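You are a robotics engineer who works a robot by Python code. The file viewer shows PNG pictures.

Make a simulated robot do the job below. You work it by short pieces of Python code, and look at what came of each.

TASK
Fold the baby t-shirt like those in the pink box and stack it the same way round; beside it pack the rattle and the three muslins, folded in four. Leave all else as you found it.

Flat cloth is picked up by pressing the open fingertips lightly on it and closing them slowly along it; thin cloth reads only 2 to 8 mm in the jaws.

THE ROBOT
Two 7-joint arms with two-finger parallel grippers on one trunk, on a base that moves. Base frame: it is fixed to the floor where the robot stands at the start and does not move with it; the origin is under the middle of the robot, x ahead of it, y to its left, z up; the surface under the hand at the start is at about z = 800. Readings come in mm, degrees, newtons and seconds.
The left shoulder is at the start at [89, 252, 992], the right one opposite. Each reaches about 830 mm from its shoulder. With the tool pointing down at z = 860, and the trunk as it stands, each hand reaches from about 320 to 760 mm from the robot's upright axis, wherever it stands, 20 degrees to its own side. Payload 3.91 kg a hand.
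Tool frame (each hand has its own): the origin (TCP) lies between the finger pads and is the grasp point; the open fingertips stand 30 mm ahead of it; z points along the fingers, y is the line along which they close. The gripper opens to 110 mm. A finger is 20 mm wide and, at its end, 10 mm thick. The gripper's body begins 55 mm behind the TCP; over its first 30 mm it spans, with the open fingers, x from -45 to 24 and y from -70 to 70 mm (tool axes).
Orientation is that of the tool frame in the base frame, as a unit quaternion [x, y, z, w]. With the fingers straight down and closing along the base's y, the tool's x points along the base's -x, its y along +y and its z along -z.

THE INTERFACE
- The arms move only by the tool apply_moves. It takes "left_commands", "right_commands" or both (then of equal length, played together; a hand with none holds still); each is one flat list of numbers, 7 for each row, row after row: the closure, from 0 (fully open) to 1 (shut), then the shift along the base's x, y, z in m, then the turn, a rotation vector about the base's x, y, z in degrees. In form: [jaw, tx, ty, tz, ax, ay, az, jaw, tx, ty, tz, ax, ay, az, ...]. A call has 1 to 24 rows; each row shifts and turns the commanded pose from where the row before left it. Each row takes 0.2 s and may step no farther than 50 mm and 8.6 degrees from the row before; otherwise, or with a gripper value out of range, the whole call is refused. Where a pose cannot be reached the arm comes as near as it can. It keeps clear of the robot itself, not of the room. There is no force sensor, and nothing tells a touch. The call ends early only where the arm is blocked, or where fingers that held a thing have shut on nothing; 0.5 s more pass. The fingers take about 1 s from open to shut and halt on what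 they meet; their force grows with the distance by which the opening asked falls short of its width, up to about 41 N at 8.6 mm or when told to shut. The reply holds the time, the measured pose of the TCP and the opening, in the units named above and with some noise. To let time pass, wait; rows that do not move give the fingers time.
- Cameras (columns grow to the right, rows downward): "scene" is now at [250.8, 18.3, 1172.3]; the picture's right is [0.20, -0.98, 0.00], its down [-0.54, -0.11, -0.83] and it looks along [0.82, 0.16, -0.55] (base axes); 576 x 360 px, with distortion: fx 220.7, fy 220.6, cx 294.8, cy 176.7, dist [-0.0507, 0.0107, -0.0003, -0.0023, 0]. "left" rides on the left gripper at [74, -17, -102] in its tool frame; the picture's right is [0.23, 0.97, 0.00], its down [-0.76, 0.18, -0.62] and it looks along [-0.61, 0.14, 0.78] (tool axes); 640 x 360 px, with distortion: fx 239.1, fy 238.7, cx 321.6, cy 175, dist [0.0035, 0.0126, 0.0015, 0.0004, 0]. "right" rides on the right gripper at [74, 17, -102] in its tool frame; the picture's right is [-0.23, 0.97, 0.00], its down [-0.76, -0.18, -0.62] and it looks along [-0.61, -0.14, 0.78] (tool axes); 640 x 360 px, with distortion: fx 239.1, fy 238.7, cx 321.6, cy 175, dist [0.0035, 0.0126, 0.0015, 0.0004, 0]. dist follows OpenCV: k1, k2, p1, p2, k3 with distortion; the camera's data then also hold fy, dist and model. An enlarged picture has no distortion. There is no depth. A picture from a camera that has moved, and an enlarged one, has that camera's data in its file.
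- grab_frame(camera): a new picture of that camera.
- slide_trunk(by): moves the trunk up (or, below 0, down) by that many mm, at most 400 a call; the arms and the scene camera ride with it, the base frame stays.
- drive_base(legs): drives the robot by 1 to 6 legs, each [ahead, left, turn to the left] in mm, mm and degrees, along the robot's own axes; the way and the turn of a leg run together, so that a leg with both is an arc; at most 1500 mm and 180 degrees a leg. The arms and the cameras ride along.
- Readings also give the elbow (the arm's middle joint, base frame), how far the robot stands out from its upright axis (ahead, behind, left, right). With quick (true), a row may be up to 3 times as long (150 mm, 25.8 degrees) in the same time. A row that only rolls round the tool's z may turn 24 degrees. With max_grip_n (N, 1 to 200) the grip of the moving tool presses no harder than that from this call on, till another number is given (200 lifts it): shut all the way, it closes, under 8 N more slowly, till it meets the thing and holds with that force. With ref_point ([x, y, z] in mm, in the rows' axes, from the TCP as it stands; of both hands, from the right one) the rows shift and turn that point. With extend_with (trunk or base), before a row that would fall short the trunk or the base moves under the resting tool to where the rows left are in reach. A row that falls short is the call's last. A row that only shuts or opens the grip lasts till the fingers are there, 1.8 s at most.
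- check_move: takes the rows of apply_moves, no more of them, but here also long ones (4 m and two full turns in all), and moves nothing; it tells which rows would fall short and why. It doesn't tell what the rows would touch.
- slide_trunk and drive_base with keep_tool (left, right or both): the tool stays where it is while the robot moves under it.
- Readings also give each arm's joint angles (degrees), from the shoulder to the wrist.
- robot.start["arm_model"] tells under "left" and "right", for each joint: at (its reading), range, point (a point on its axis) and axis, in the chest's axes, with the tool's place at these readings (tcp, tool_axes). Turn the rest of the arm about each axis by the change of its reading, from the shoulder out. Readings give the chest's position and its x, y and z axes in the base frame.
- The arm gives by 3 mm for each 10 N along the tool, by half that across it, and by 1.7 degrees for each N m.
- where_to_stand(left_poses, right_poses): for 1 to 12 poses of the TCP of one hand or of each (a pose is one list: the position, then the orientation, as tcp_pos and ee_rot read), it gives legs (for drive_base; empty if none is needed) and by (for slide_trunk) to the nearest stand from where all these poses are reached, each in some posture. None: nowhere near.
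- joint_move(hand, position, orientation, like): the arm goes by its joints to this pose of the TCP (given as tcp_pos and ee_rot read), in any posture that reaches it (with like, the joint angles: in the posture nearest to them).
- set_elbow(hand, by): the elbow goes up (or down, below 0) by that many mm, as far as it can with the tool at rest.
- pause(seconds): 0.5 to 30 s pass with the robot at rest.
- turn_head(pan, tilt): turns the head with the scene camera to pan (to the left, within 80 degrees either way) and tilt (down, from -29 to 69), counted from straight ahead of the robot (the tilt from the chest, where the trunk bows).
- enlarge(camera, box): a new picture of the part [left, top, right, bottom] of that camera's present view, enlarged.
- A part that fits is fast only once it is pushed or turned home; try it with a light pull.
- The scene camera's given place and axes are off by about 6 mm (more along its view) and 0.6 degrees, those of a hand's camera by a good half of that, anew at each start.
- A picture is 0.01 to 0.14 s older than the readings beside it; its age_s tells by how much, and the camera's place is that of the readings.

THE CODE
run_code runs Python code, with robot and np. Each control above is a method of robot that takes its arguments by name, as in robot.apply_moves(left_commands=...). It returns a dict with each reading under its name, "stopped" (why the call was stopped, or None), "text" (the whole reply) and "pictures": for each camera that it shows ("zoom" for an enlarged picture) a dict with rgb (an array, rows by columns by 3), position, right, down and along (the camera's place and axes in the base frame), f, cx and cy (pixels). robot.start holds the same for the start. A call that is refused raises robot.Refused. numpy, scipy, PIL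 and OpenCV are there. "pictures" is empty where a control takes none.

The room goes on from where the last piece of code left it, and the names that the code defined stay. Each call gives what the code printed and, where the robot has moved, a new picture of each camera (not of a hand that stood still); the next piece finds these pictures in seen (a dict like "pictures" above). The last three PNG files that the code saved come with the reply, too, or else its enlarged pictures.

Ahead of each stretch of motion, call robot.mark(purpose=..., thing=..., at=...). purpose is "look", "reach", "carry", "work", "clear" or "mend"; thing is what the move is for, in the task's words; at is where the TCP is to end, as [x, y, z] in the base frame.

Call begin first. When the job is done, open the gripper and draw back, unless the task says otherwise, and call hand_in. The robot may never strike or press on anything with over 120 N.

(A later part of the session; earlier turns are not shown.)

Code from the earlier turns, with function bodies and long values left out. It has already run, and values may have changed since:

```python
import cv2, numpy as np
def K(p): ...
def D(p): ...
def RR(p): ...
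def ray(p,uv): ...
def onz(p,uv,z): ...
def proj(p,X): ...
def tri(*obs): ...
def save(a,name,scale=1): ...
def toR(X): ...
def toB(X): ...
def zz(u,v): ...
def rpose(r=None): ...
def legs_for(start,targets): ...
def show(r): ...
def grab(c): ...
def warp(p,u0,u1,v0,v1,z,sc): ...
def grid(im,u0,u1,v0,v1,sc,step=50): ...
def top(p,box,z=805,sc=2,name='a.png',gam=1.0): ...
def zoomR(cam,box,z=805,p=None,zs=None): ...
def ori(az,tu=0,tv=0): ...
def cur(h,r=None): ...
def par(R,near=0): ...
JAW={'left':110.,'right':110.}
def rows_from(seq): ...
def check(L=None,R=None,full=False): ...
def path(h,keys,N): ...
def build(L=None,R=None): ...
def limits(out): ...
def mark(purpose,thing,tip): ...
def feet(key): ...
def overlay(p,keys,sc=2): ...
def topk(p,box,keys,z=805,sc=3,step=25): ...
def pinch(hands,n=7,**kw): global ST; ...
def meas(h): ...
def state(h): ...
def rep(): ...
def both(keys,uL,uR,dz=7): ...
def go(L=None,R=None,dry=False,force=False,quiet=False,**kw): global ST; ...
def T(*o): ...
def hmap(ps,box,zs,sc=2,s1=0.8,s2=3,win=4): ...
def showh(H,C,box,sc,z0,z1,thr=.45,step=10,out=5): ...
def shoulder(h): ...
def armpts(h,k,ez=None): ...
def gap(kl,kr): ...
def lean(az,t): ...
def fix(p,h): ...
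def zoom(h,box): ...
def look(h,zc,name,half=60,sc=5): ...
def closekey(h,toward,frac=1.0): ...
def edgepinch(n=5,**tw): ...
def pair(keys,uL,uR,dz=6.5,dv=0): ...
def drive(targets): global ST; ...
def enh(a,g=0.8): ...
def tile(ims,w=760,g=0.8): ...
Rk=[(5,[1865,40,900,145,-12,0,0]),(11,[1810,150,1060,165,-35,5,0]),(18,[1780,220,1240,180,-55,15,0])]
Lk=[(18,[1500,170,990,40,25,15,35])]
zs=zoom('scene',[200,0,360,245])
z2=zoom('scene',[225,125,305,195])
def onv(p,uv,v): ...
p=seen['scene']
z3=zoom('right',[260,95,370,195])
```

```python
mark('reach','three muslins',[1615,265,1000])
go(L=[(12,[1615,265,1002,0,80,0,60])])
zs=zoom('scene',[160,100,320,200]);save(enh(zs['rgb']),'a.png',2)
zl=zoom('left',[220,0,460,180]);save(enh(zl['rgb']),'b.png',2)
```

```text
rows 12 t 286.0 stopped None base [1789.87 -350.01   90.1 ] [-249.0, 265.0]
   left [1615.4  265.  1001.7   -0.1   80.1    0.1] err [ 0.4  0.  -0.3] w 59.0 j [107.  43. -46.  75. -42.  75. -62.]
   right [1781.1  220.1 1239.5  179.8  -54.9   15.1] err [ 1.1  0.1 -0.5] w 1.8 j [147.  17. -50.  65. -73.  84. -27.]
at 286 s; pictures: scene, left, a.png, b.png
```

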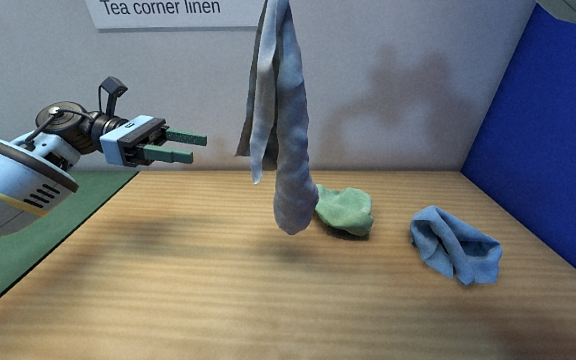

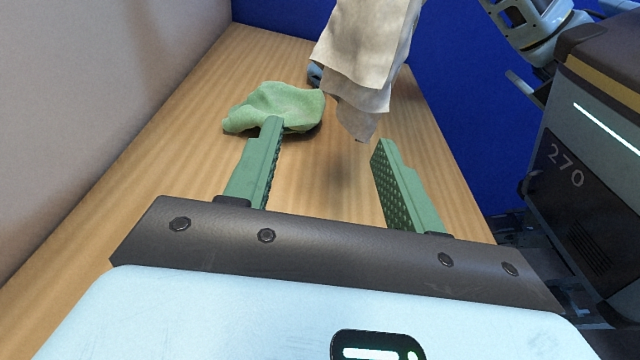

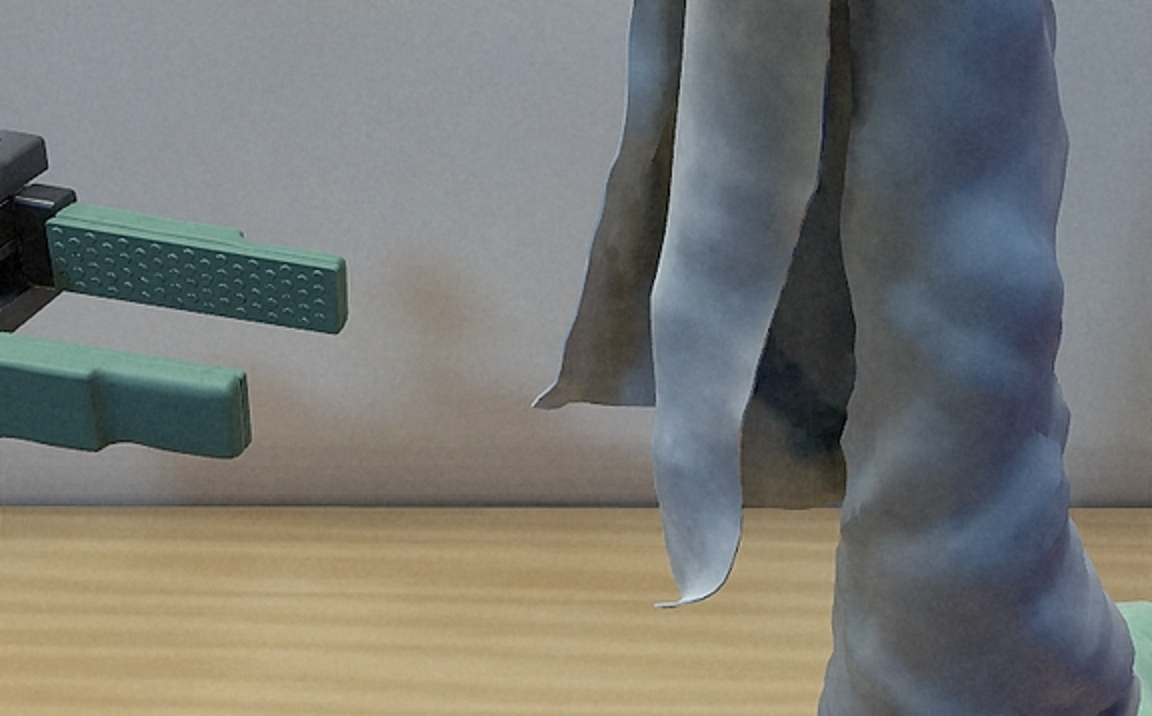

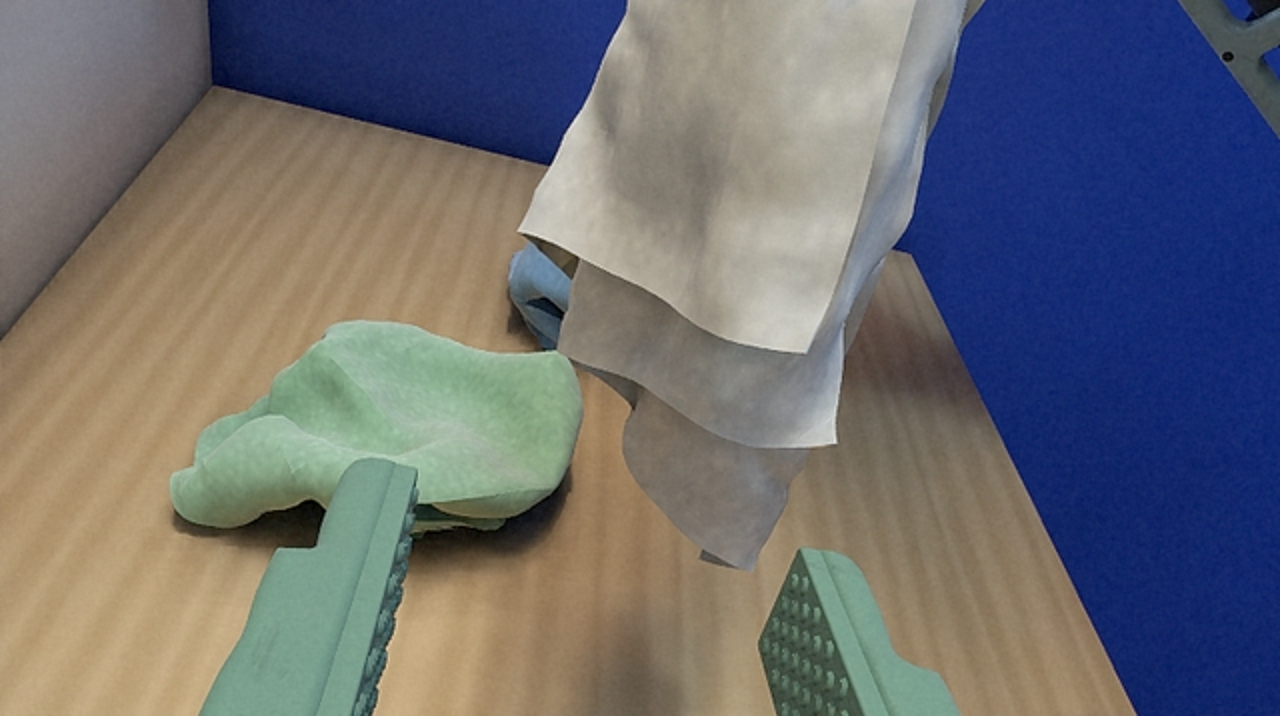

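```python
print('corner',*T((zs,(657,605),2),(zl,(807,352),2)))
print('pleat',*T((zs,(533,405),2),(zl,(518,232),2)))
print('corner2?',*T((zs,(657,605),2),(zl,(837,443),2)))
print('far finger tip top (told)',meas('left')[:3]+ori(*meas('left')[3:6]).apply([10,-29.5,0]),*T((zs,(340,258),2),(zl,(417,468),2)))
X=T((zs,(657,605),2),(zl,(807,352),2))[0]
for uv in [(860,235),(910,10)]:
    d=toR(ray(zl,np.array(uv)/2));o=toR(zl['position']);print('edge',[np.round(o+d*(u-o[0])/d[0]) for u in (1715,1725,1735)])
for uv in [(742,500),(815,190)]: print([np.round(onv(zs,np.array(uv)/2,v)) for v in (195,205,215)])
```

```text
corner [1719.3   202.91  983.91] [11.6 11.6]
pleat [1676.57  276.55 1006.04] [18.4 18.4]
corner2? [1713.28  196.26  976.  ] [0.3 0.3]
far finger tip top (told) [1617.11  294.49 1011.61] [1613.78  295.79 1017.4 ] [3.8 3.8]
edge [array([1715.,  213., 1024.]), array([1725.,  209., 1021.]), array([1735.,  206., 1018.])]
edge [array([1715.,  222., 1064.]), array([1725.,  219., 1063.]), array([1735.,  216., 1061.])]
[array([1735.,  195., 1005.]), array([1734.,  205.,  999.]), array([1732.,  215.,  993.])]
[array([1755.,  195., 1074.]), array([1754.,  205., 1071.]), array([1753.,  215., 1067.])]
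at 286 s; pictures: none, as the robot has not moved
```

```python
C1,res=T((zs,(535,405),2),(zl,(807,352),2));print(C1,res)
d=np.array([np.cos(np.radians(68)),np.sin(np.radians(68)),0])
h=C1-35*d+[0,0,10]
mark('reach','three muslins',h)
go(L=[(6,[1630,200,1015,35,65,45,45]),(12,[*h,*lean(68,82),34])])
zs=zoom('scene',[170,100,310,200]);save(enh(zs['rgb']),'a.png',2)
zl=zoom('left',[220,0,460,180]);save(enh(zl['rgb']),'b.png',2)
```

```text
[1683.73  224.24 1011.94] [1.1 1.1]
rows 12 t 288.9 stopped None base [1789.87 -350.01   90.1 ] [-249.0, 265.0]
   left [1671.   191.8 1021.8   68.    30.6   76.1] err [ 0.4  0.  -0.1] w 32.8 j [ 111.   48.  -58.  142. -156.   75.   66.]
   right [1781.   220.  1239.5  179.9  -54.8   15. ] err [ 1.   0.  -0.5] w 1.8 j [148.  16. -50.  64. -73.  84. -27.]
at 289 s; pictures: scene, left, a.png, b.png
```

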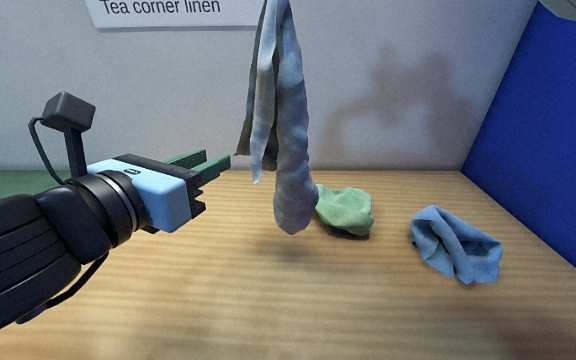

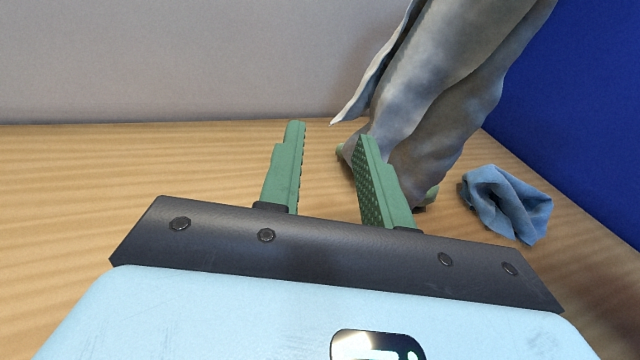

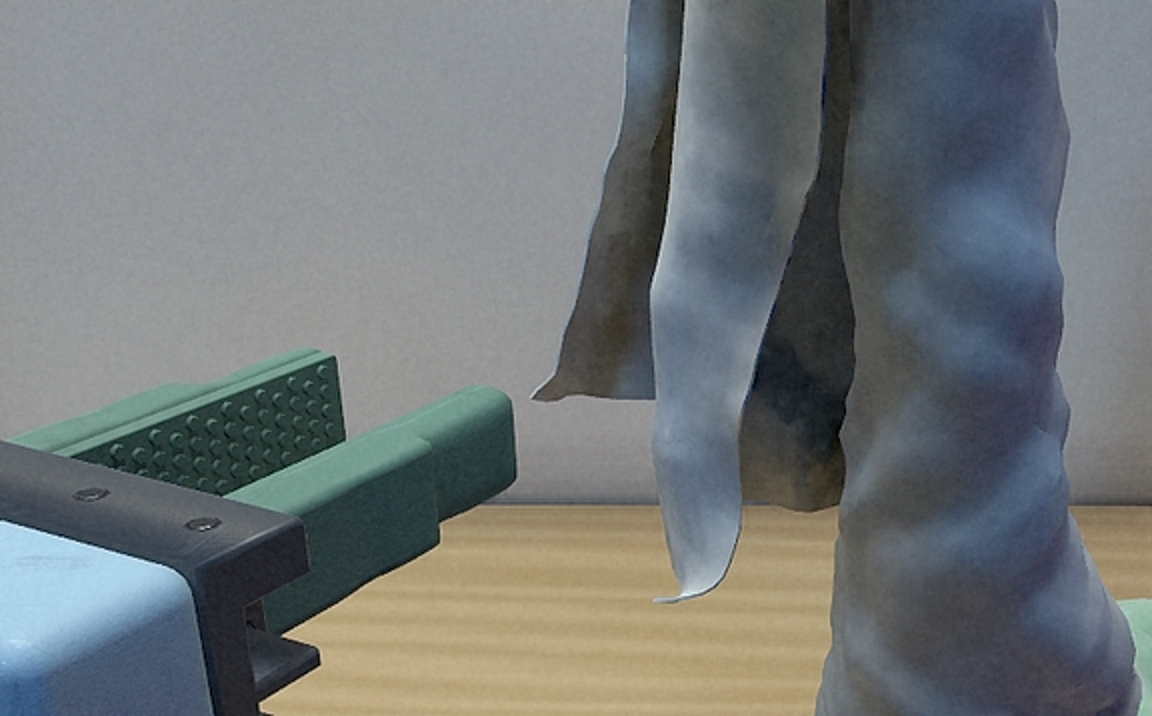

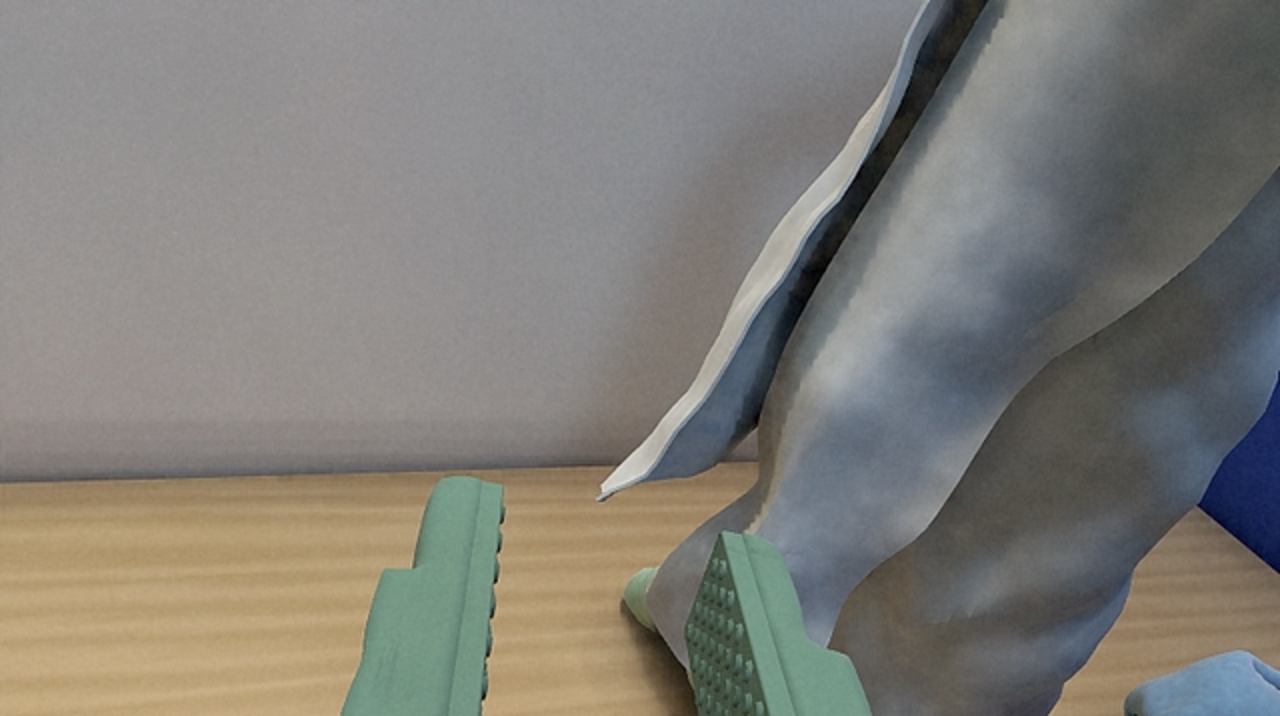

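```python
C1,res=T((zs,(531,399),2),(zl,(599,499),2));print(C1,res)
nrm=np.array([d[1],-d[0],0])
g=C1+21*d+6*nrm+[0,0,4]
mark('reach','three muslins',g)
go(L=[(5,[*g,*lean(68,82),33]),(6,[*g,*lean(68,82),33]),(10,[*g,*lean(68,82),0]),(12,[*g,*lean(68,82),0])])
zs=zoom('scene',[170,100,310,200]);save(enh(zs['rgb']),'a.png',1.5)
zl=zoom('left',[220,0,460,180]);save(enh(zl['rgb']),'b.png',1.5)
```

```text
[1685.19  220.22 1013.97] [1. 1.]
rows 12 t 291.6 stopped None base [1789.87 -350.01   90.1 ] [-249.0, 265.0]
   left [1698.9  237.7 1017.8   67.8   30.6   76.1] err [ 0.3  0.2 -0.1] w 1.5 j [ 112.   42.  -62.  132. -159.   72.   65.]
   right [1781.2  220.2 1239.4  179.9  -54.9   15. ] err [ 1.2  0.2 -0.6] w 1.8 j [148.  16. -50.  64. -73.  84. -27.]
at 292 s; pictures: scene, left, a.png, b.png
```

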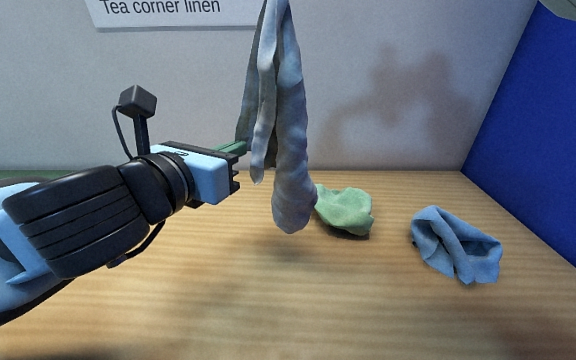

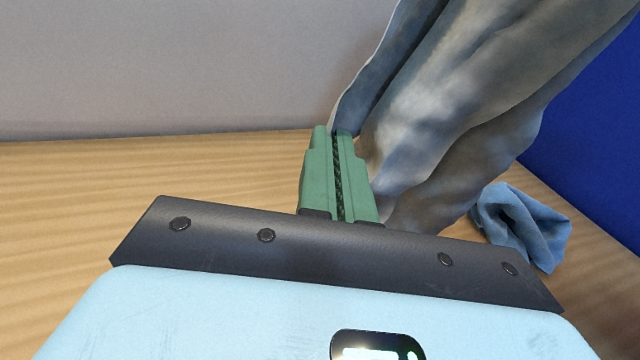

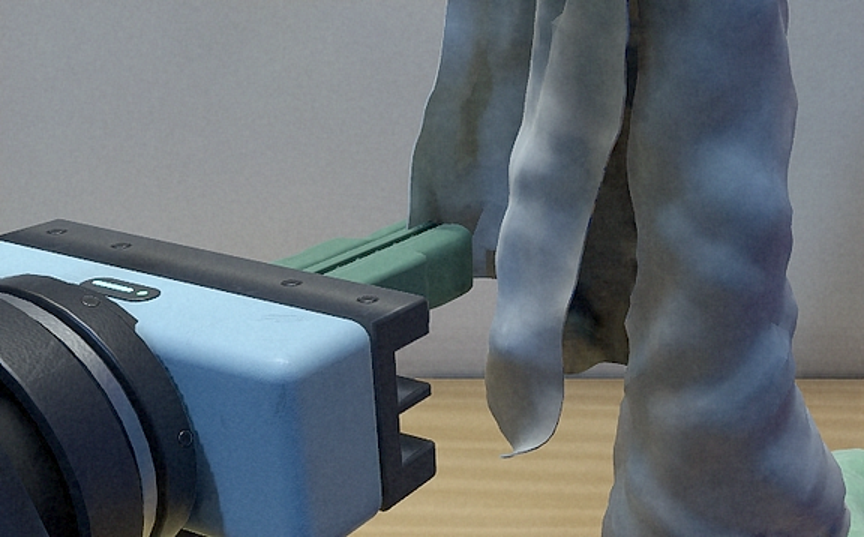

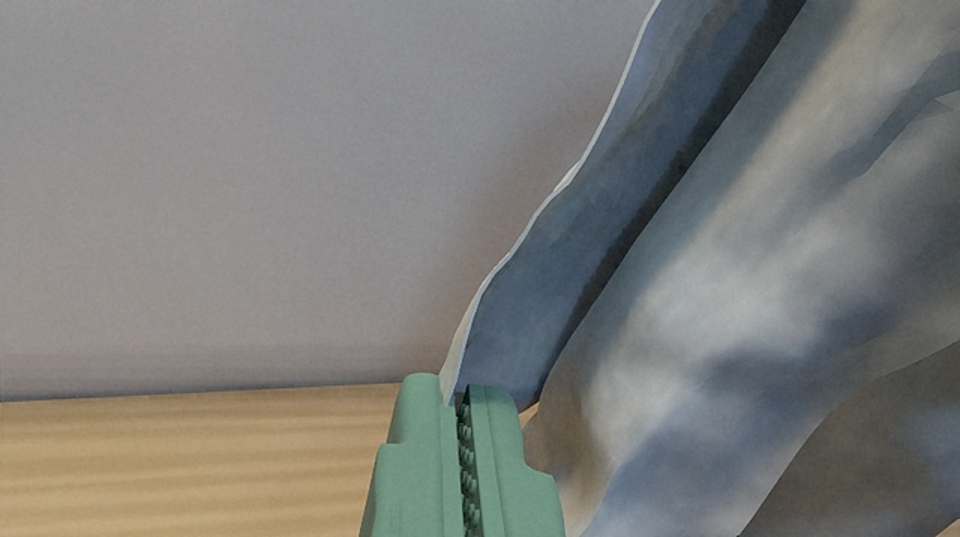

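```python
Lk=[(6,[1660,225,1075,45,48,42,0]),(14,[1650,215,1140,0,28,18,0])]
Rk=[(6,[1815,218,1205,180,-48,16,0]),(14,[1882,215,1146,180,-35,18,0])]
sl=path('left',Lk,14);sr=path('right',Rk,14);print(np.round(np.linalg.norm(sl[:,:3]-sr[:,:3],axis=1)),[gap(a,b)[0] for a,b in zip(sl,sr)])
mark('work','three muslins',[1650,215,1140])
go(L=Lk,R=Rk)
drive([(1650,-355,90)])
```

```text
[237. 231. 224. 216. 210. 206. 202. 200. 200. 203. 208. 214. 221. 228. 232.] [173, 172, 174, 179, 185, 186, 183, 182, 182, 185, 190, 197, 195, 187, 182]
rows 14 t 294.9 stopped None base [1789.87 -350.01   90.1 ] [-249.0, 265.0]
   left [1650.2  215.1 1140.4    0.1   28.    18.3] err [0.2 0.1 0.4] w 1.5 j [146.  32. -58.  80. -77. 100. -32.]
   right [1882.7  214.9 1145.8  179.8  -35.1   17.8] err [ 0.7 -0.1 -0.2] w 1.8 j [144.  30. -56.  81. -76.  95. -28.]
t 297.2 stopped None base [1650.07 -357.72   90.1 ] [-249.0, 265.0]
   left [1511.1  210.1 1140.7   -0.1   28.2   18.1] err [0. 0. 0.] w 1.5 j [146.  32. -58.  80. -77. 100. -32.]
   right [1744.   209.3 1146.   179.5  -35.    17.9] err [0. 0. 0.] w 1.8 j [144.  30. -56.  81. -76.  95. -28.]
at 297 s; pictures: scene, right, left
```

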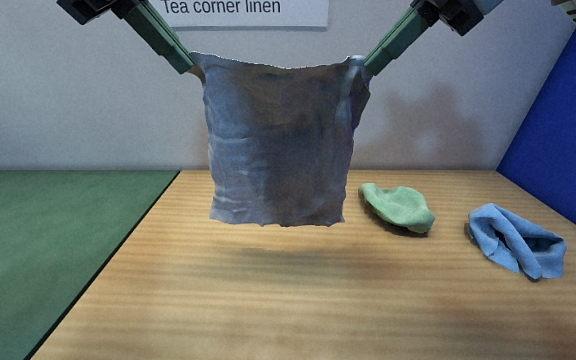

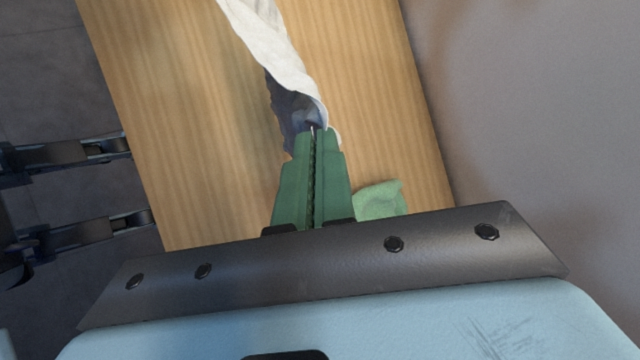

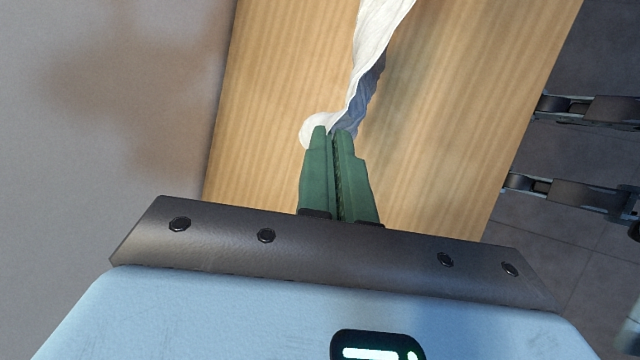

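```python
zs=zoom('scene',[160,25,400,240]);save(enh(zs['rgb'],.7),'a.png',2.5)
a=zoom('scene',[325,40,395,140]);b=zoom('scene',[165,35,235,100]);c=zoom('right',[230,40,390,170]);d_=zoom('left',[260,40,420,170])
save(tile([b,a,d_,c],g=.7),'b.png')
p=seen['scene']
for uv in [(209,218),(344,222),(280,225),(290,68),(192,52),(362,55)]: print(uv,onv(p,uv,212))
```

```text
(209, 218) [1481.46  212.    884.39]
(344, 222) [1740.42  212.    873.91]
(280, 225) [1616.46  212.    866.59]
(290, 68) [1639.15  212.   1142.88]
(192, 52) [1516.28  212.   1162.33]
(362, 55) [1730.43  212.   1158.73]
at 298 s; pictures: a.png, b.png
```

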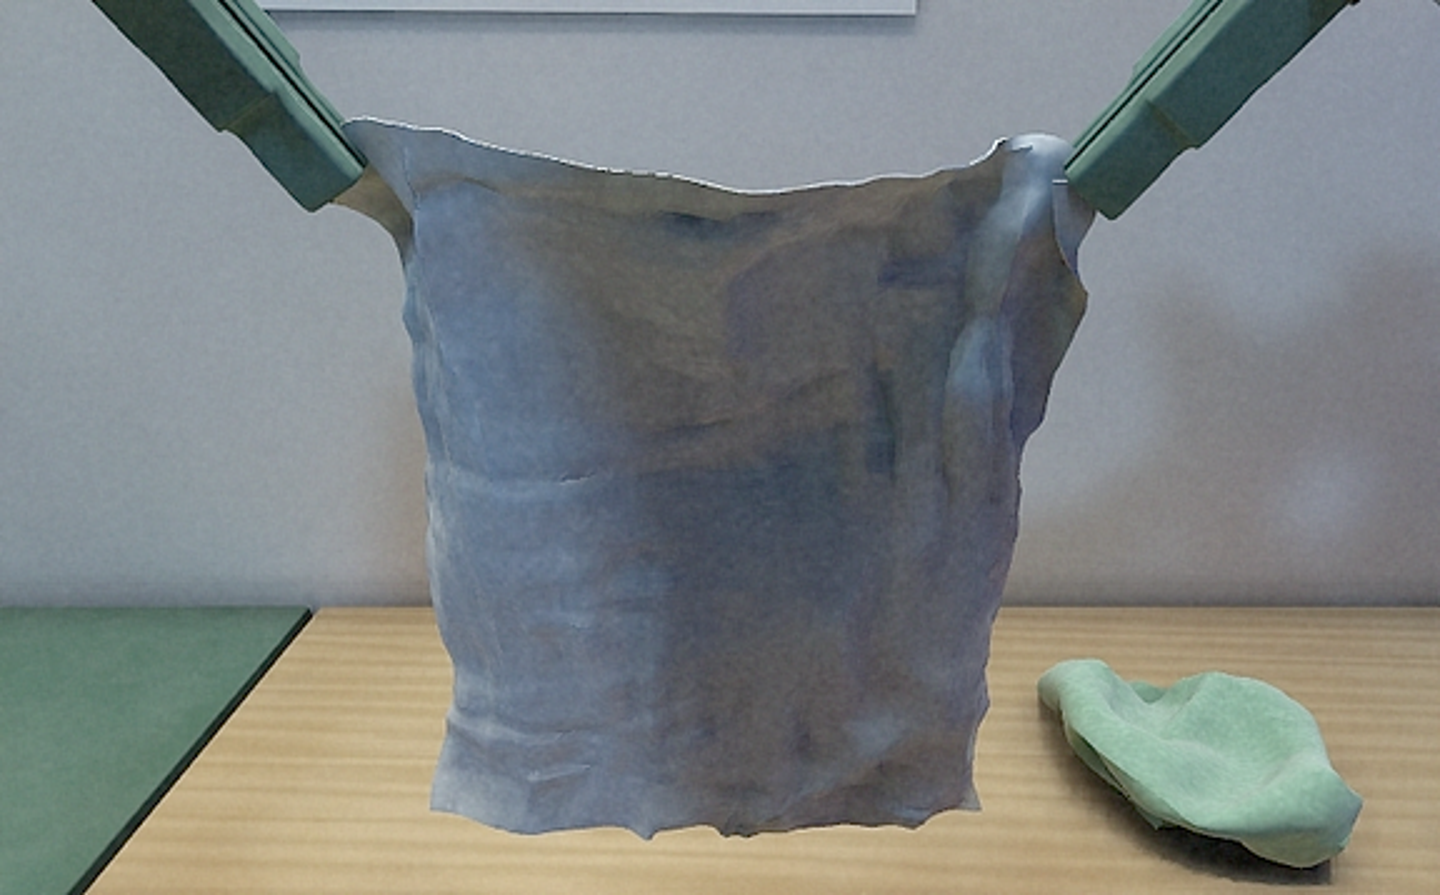

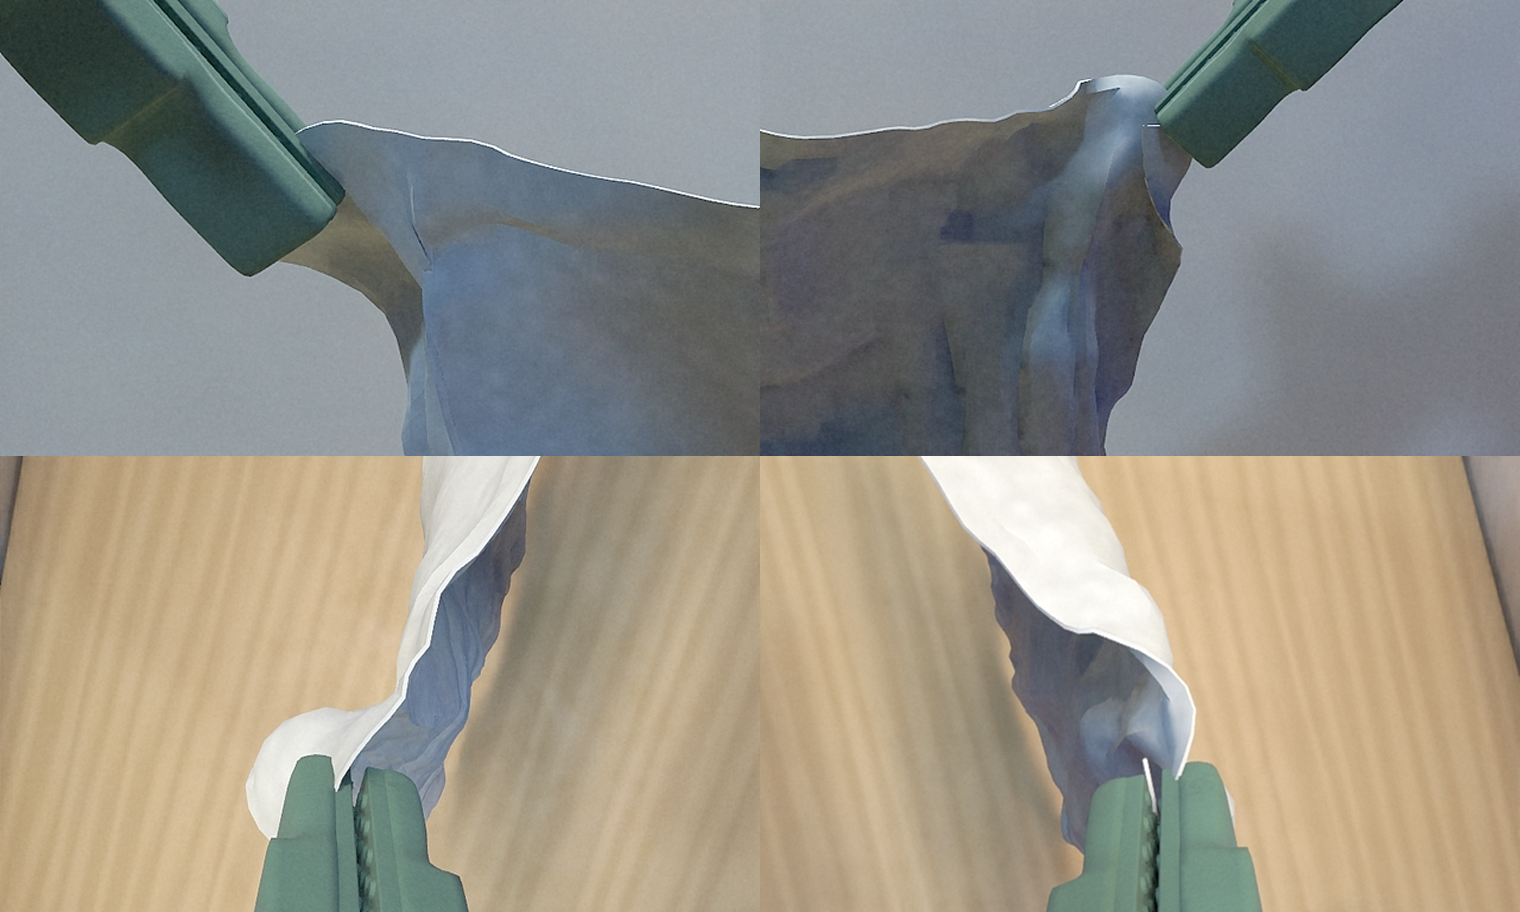

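```python
def duo(keys,uL,uR,tuL=10,tuR=-18,dz=6.5,dvL=0,dvR=0):
    return dict(L=[(n,[uL,v+dvL,z,0,tuL,tv,w]) for n,v,z,tv,w in keys],R=[(n,[uR,v+dvR,z+dz,180,tuR,tv,w]) for n,v,z,tv,w in keys])
ST=robot.turn_head(pan=0,tilt=50)
kw=duo([(7,100,1090,4,0),(10,125,1062,2,0),(15,205,990,0,0),(20,262,928,0,0)],1500,1739,tuL=14,tuR=-22)
go(**kw,dry=True)
mark('work','three muslins',[1500,262,928])
go(**kw)
zs=zoom('scene',[180,30,380,200]);save(enh(zs['rgb']),'a.png',2)
top(zs,(1430,1810,40,330),z=802,sc=3,name='b.png')
```

```text
NOT MOVED 20 {'left': (23.8, 3.6), 'right': (23.8, 3.4)} every row is in reach
rows 20 t 303.6 stopped None base [1649.78 -357.78   90.1 ] [-249.0, 265.0]
   left [1499.8  261.9  928.3    0.1   13.8    0.2] err [-0.2 -0.1  0.3] w 1.5 j [135.  28. -77.  73. -78.  98. -42.]
   right [1739.5  262.   935.   180.   -22.2    0.3] err [0.5 0.  0.5] w 1.8 j [131.  25. -70.  72. -78.  95. -39.]
at 304 s; pictures: scene, right, left, a.png, b.png
```

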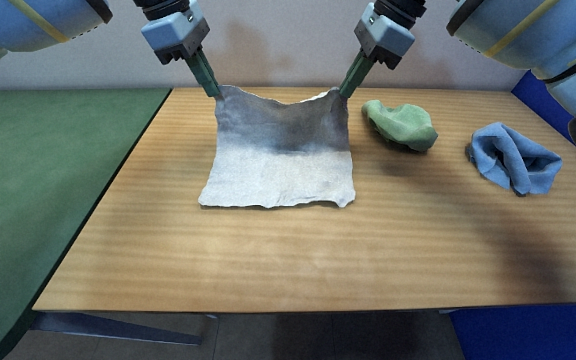

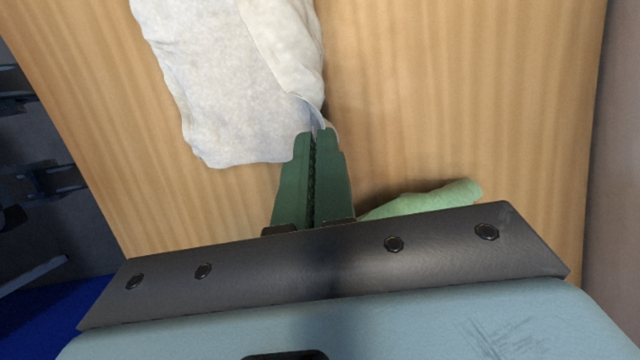

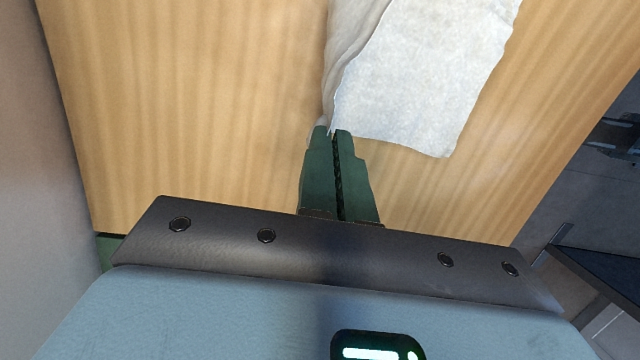

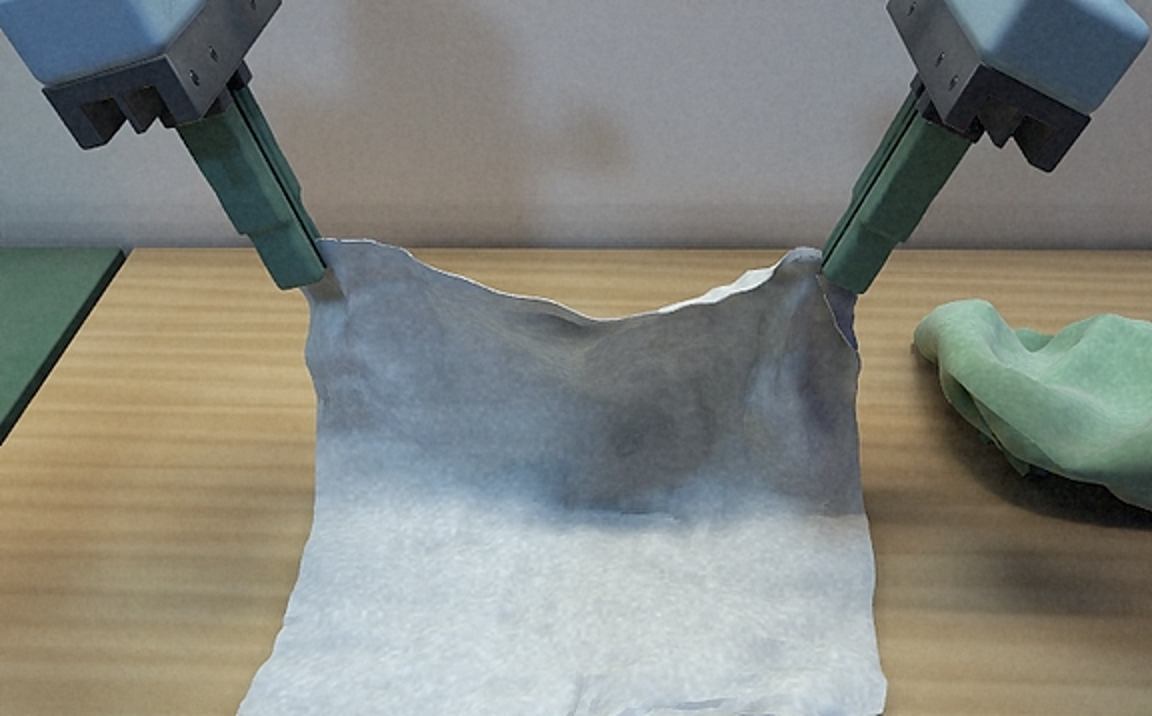

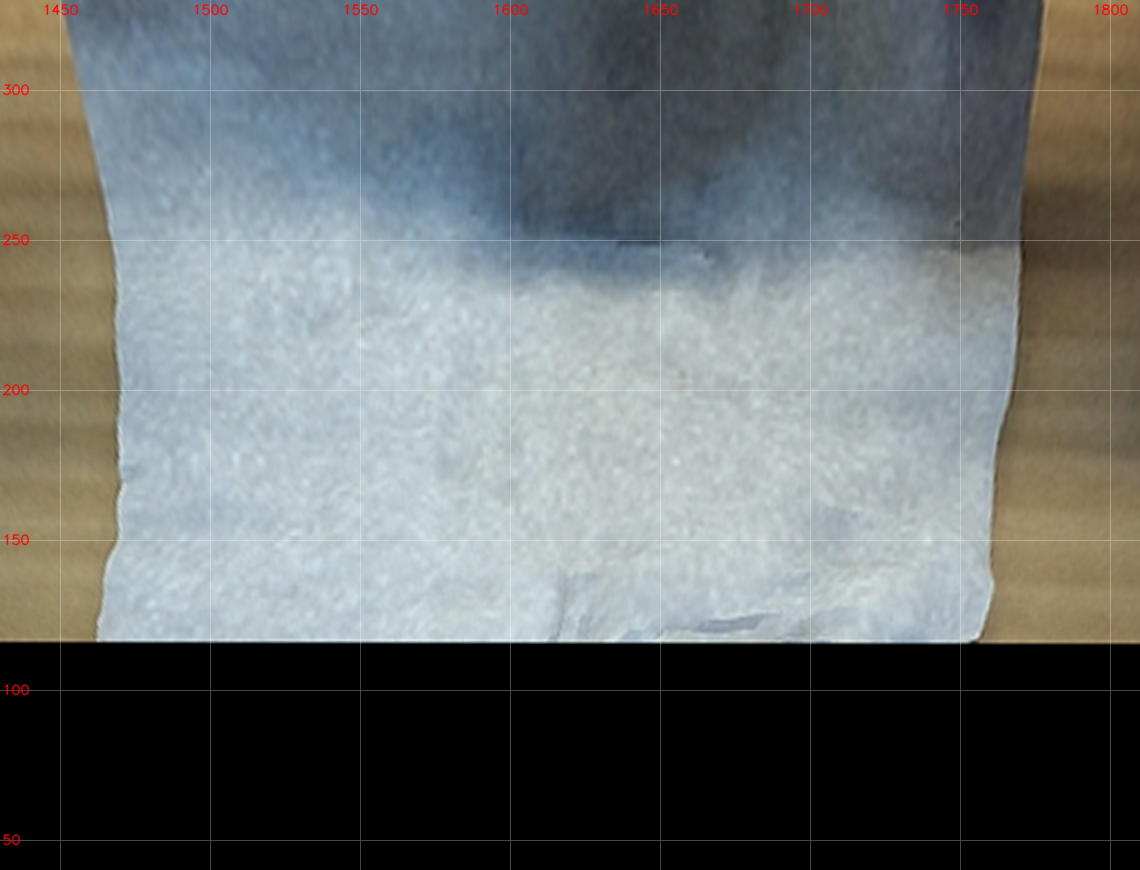

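```python
zs=zoom('scene',[185,130,375,225]);save(enh(zs['rgb'],1),'a.png',2.4)
zl=zoom('left',[330,0,560,180]);zr=zoom('right',[100,0,330,190])
box=(1430,1810,70,300)
save(np.vstack([top(zs,box,z=803,sc=3,name=None),np.hstack([topk(zl,(1430,1620,70,300),[],z=801,sc=3),topk(zr,(1620,1810,70,300),[],z=807,sc=3)])]),'b.png')
```

```text
at 304 s; pictures: a.png, b.png
```

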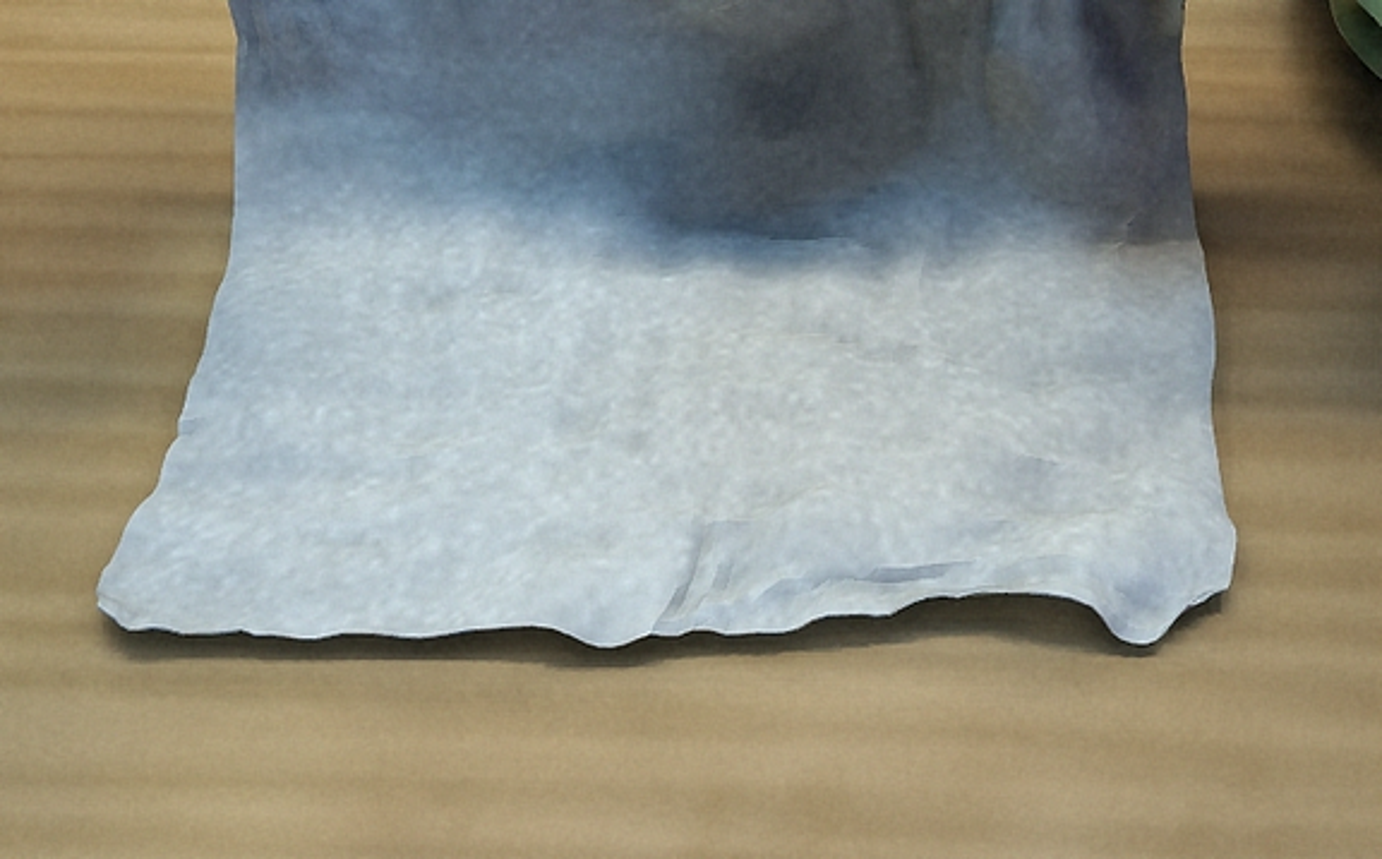

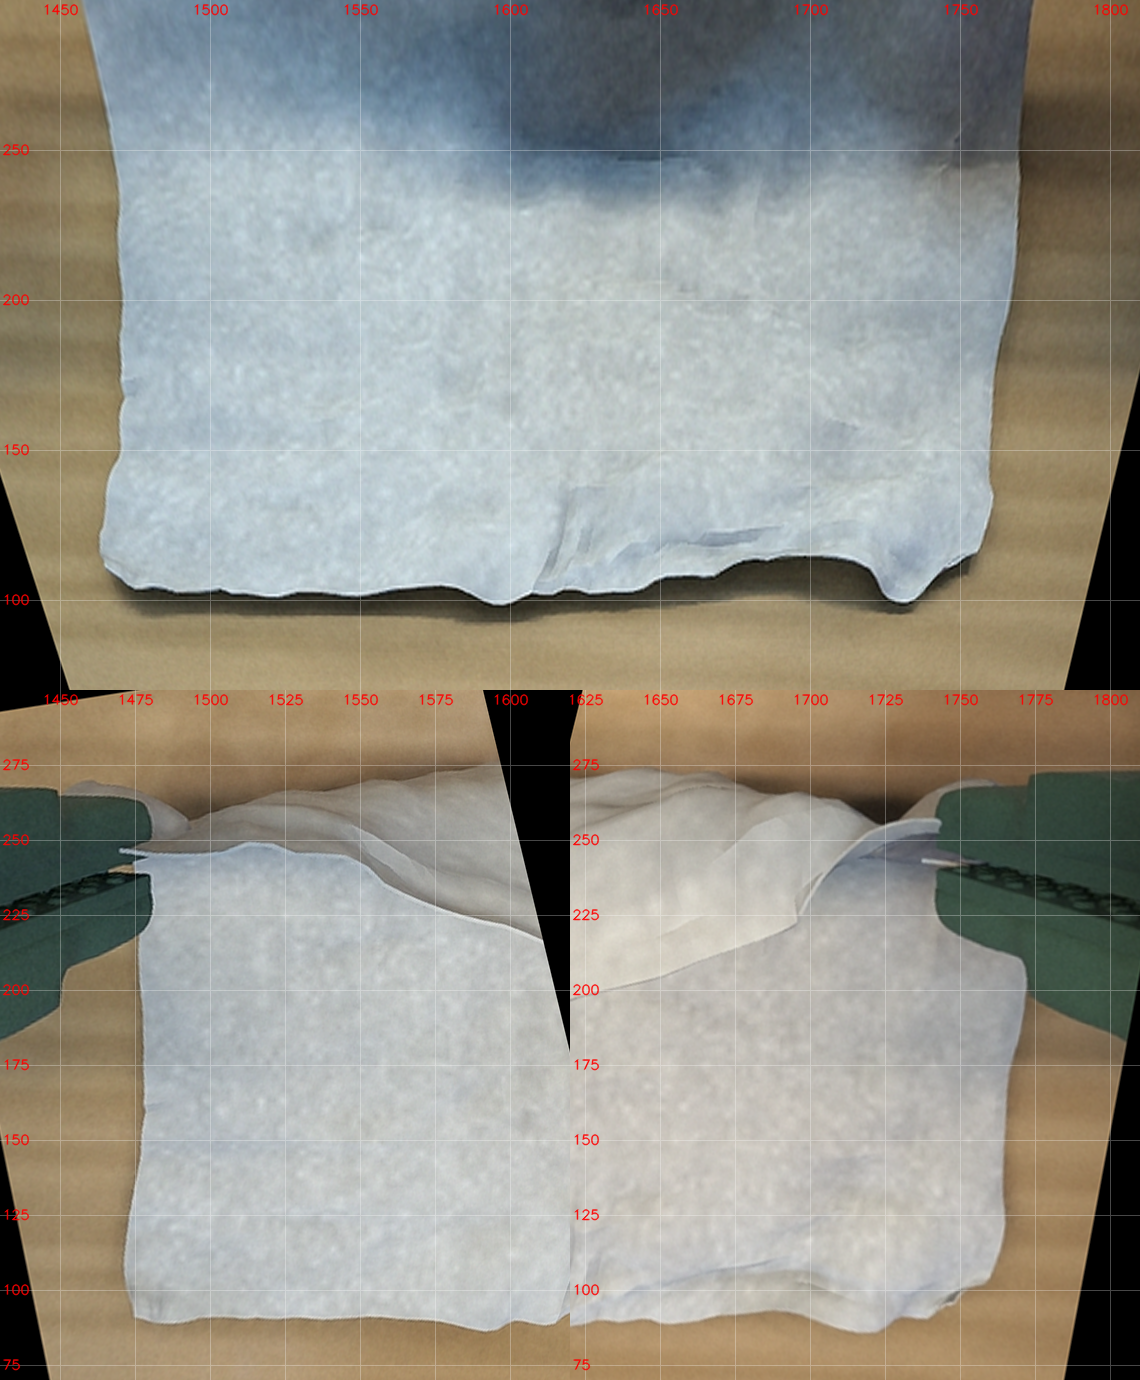

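```python
print(state('left'),state('right'))
```

```text
[1500.  262.  928.    0.   14.    0.    0.] [1739.   262.   934.5  180.   -22.     0.     0. ]
at 304 s; pictures: none, as the robot has not moved
```

```python
ps=grab('scene');pl=fix(grab('left'),'left');pr=fix(grab('right'),'right')
z=zoom('scene',[170,60,420,230])
save(z['rgb'],'a.png')
save(np.vstack([pl['rgb'],pr['rgb']]),'b.png')
save(cv2.resize(ps['rgb'],None,fx=2,fy=2,interpolation=cv2.INTER_CUBIC),'c.png')
rep()
```

```text
t 303.6 stopped None base [1649.78 -357.78   90.1 ] [-249.0, 265.0]
   left [1499.8  261.9  928.3    0.1   13.8    0.2] err [-0.2 -0.1  0.3] w 1.5 j [135.  28. -77.  73. -78.  98. -42.]
   right [1739.5  262.   935.   180.   -22.2    0.3] err [0.5 0.  0.5] w 1.8 j [131.  25. -70.  72. -78.  95. -39.]
at 304 s; pictures: a.png, b.png, c.png
```

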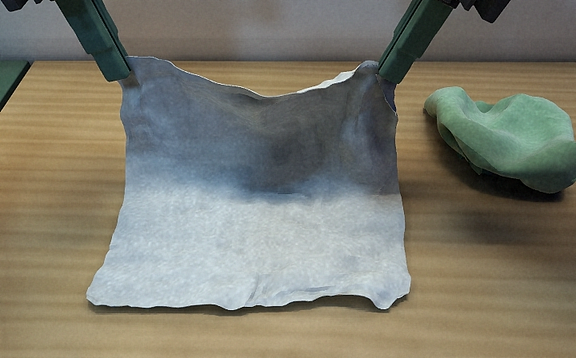

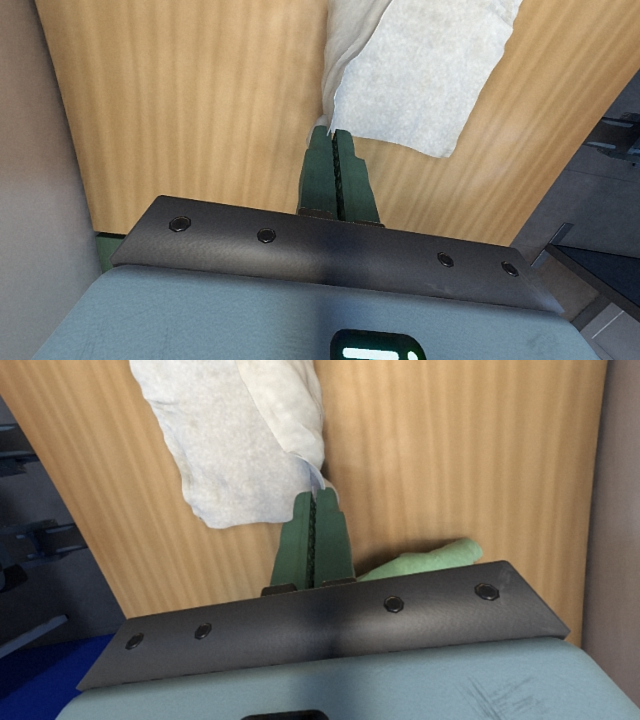

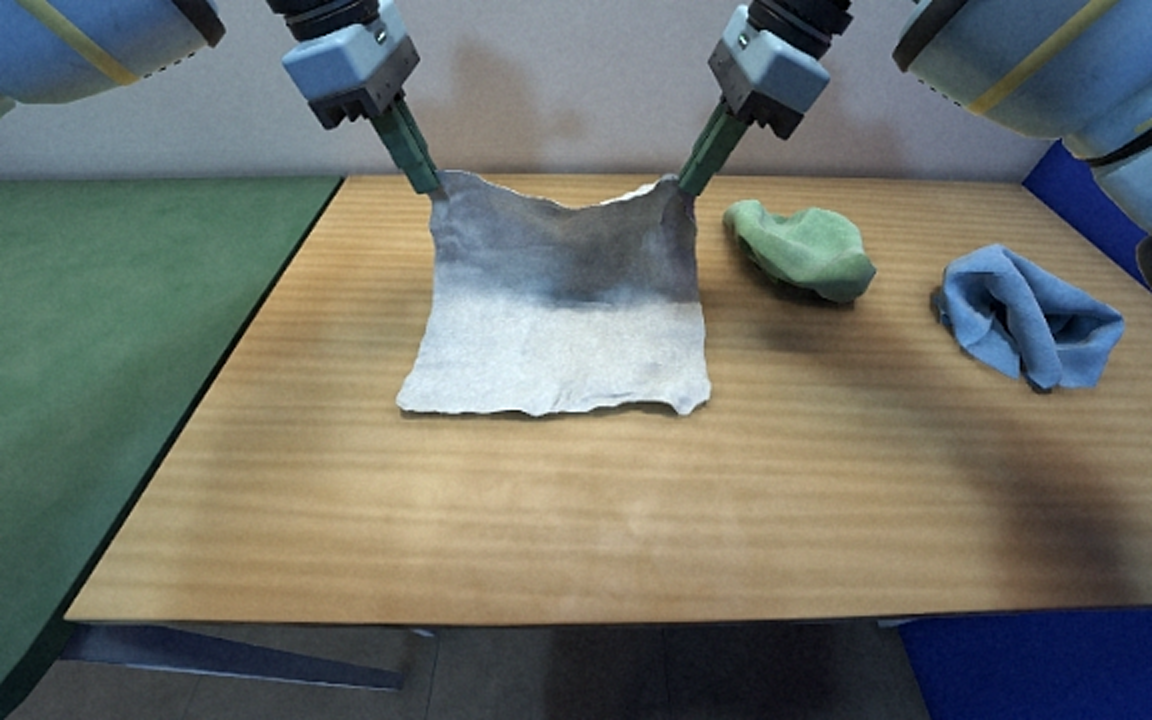

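```python
K=duo([(3,205,924,10,0),(6,152,893,22,0),(9,120,848,32,0),(12,108,822,35,0)],1485,1746,tuL=10,tuR=-16)
go(**K,dry=True)
print(gap(K['L'][-1][1],K['R'][-1][1]))
```

```text
NOT MOVED 12 {'left': (24.0, 4.2), 'right': (23.9, 4.5)} every row is in reach
(107, 'cam', 'cam')
at 304 s; pictures: scene
```

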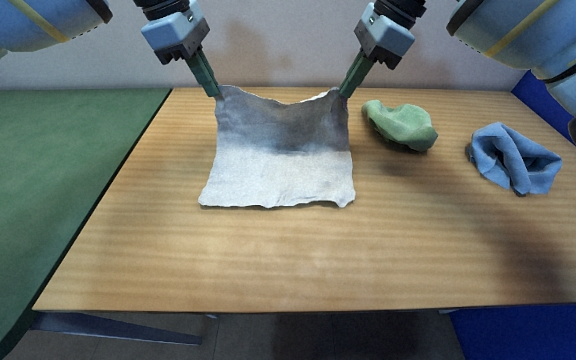

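```python
mark('work','three muslins',[1485,108,822]); go(**K)
z=zoom('scene',[170,90,400,235]); save(z['rgb'],'a.png')
pl=fix(grab('left'),'left');pr=fix(grab('right'),'right')
save(np.vstack([pl['rgb'],pr['rgb']]),'b.png')
```

```text
rows 12 t 306.8 stopped None base [1649.78 -357.78   90.1 ] [-249.0, 265.0]
   left [1485.4  110.   821.7    0.    10.1   34.7] err [ 0.4  2.  -0.3] w 1.5 j [ 125.   54.  -87.  144. -123.   82.    2.]
   right [1746.1  108.   828.8  180.2  -16.3   34.9] err [ 0.1 -0.   0.3] w 1.8 j [ 121.   45.  -82.  142. -126.   83.    7.]
at 307 s; pictures: scene, right, left, a.png, b.png
```

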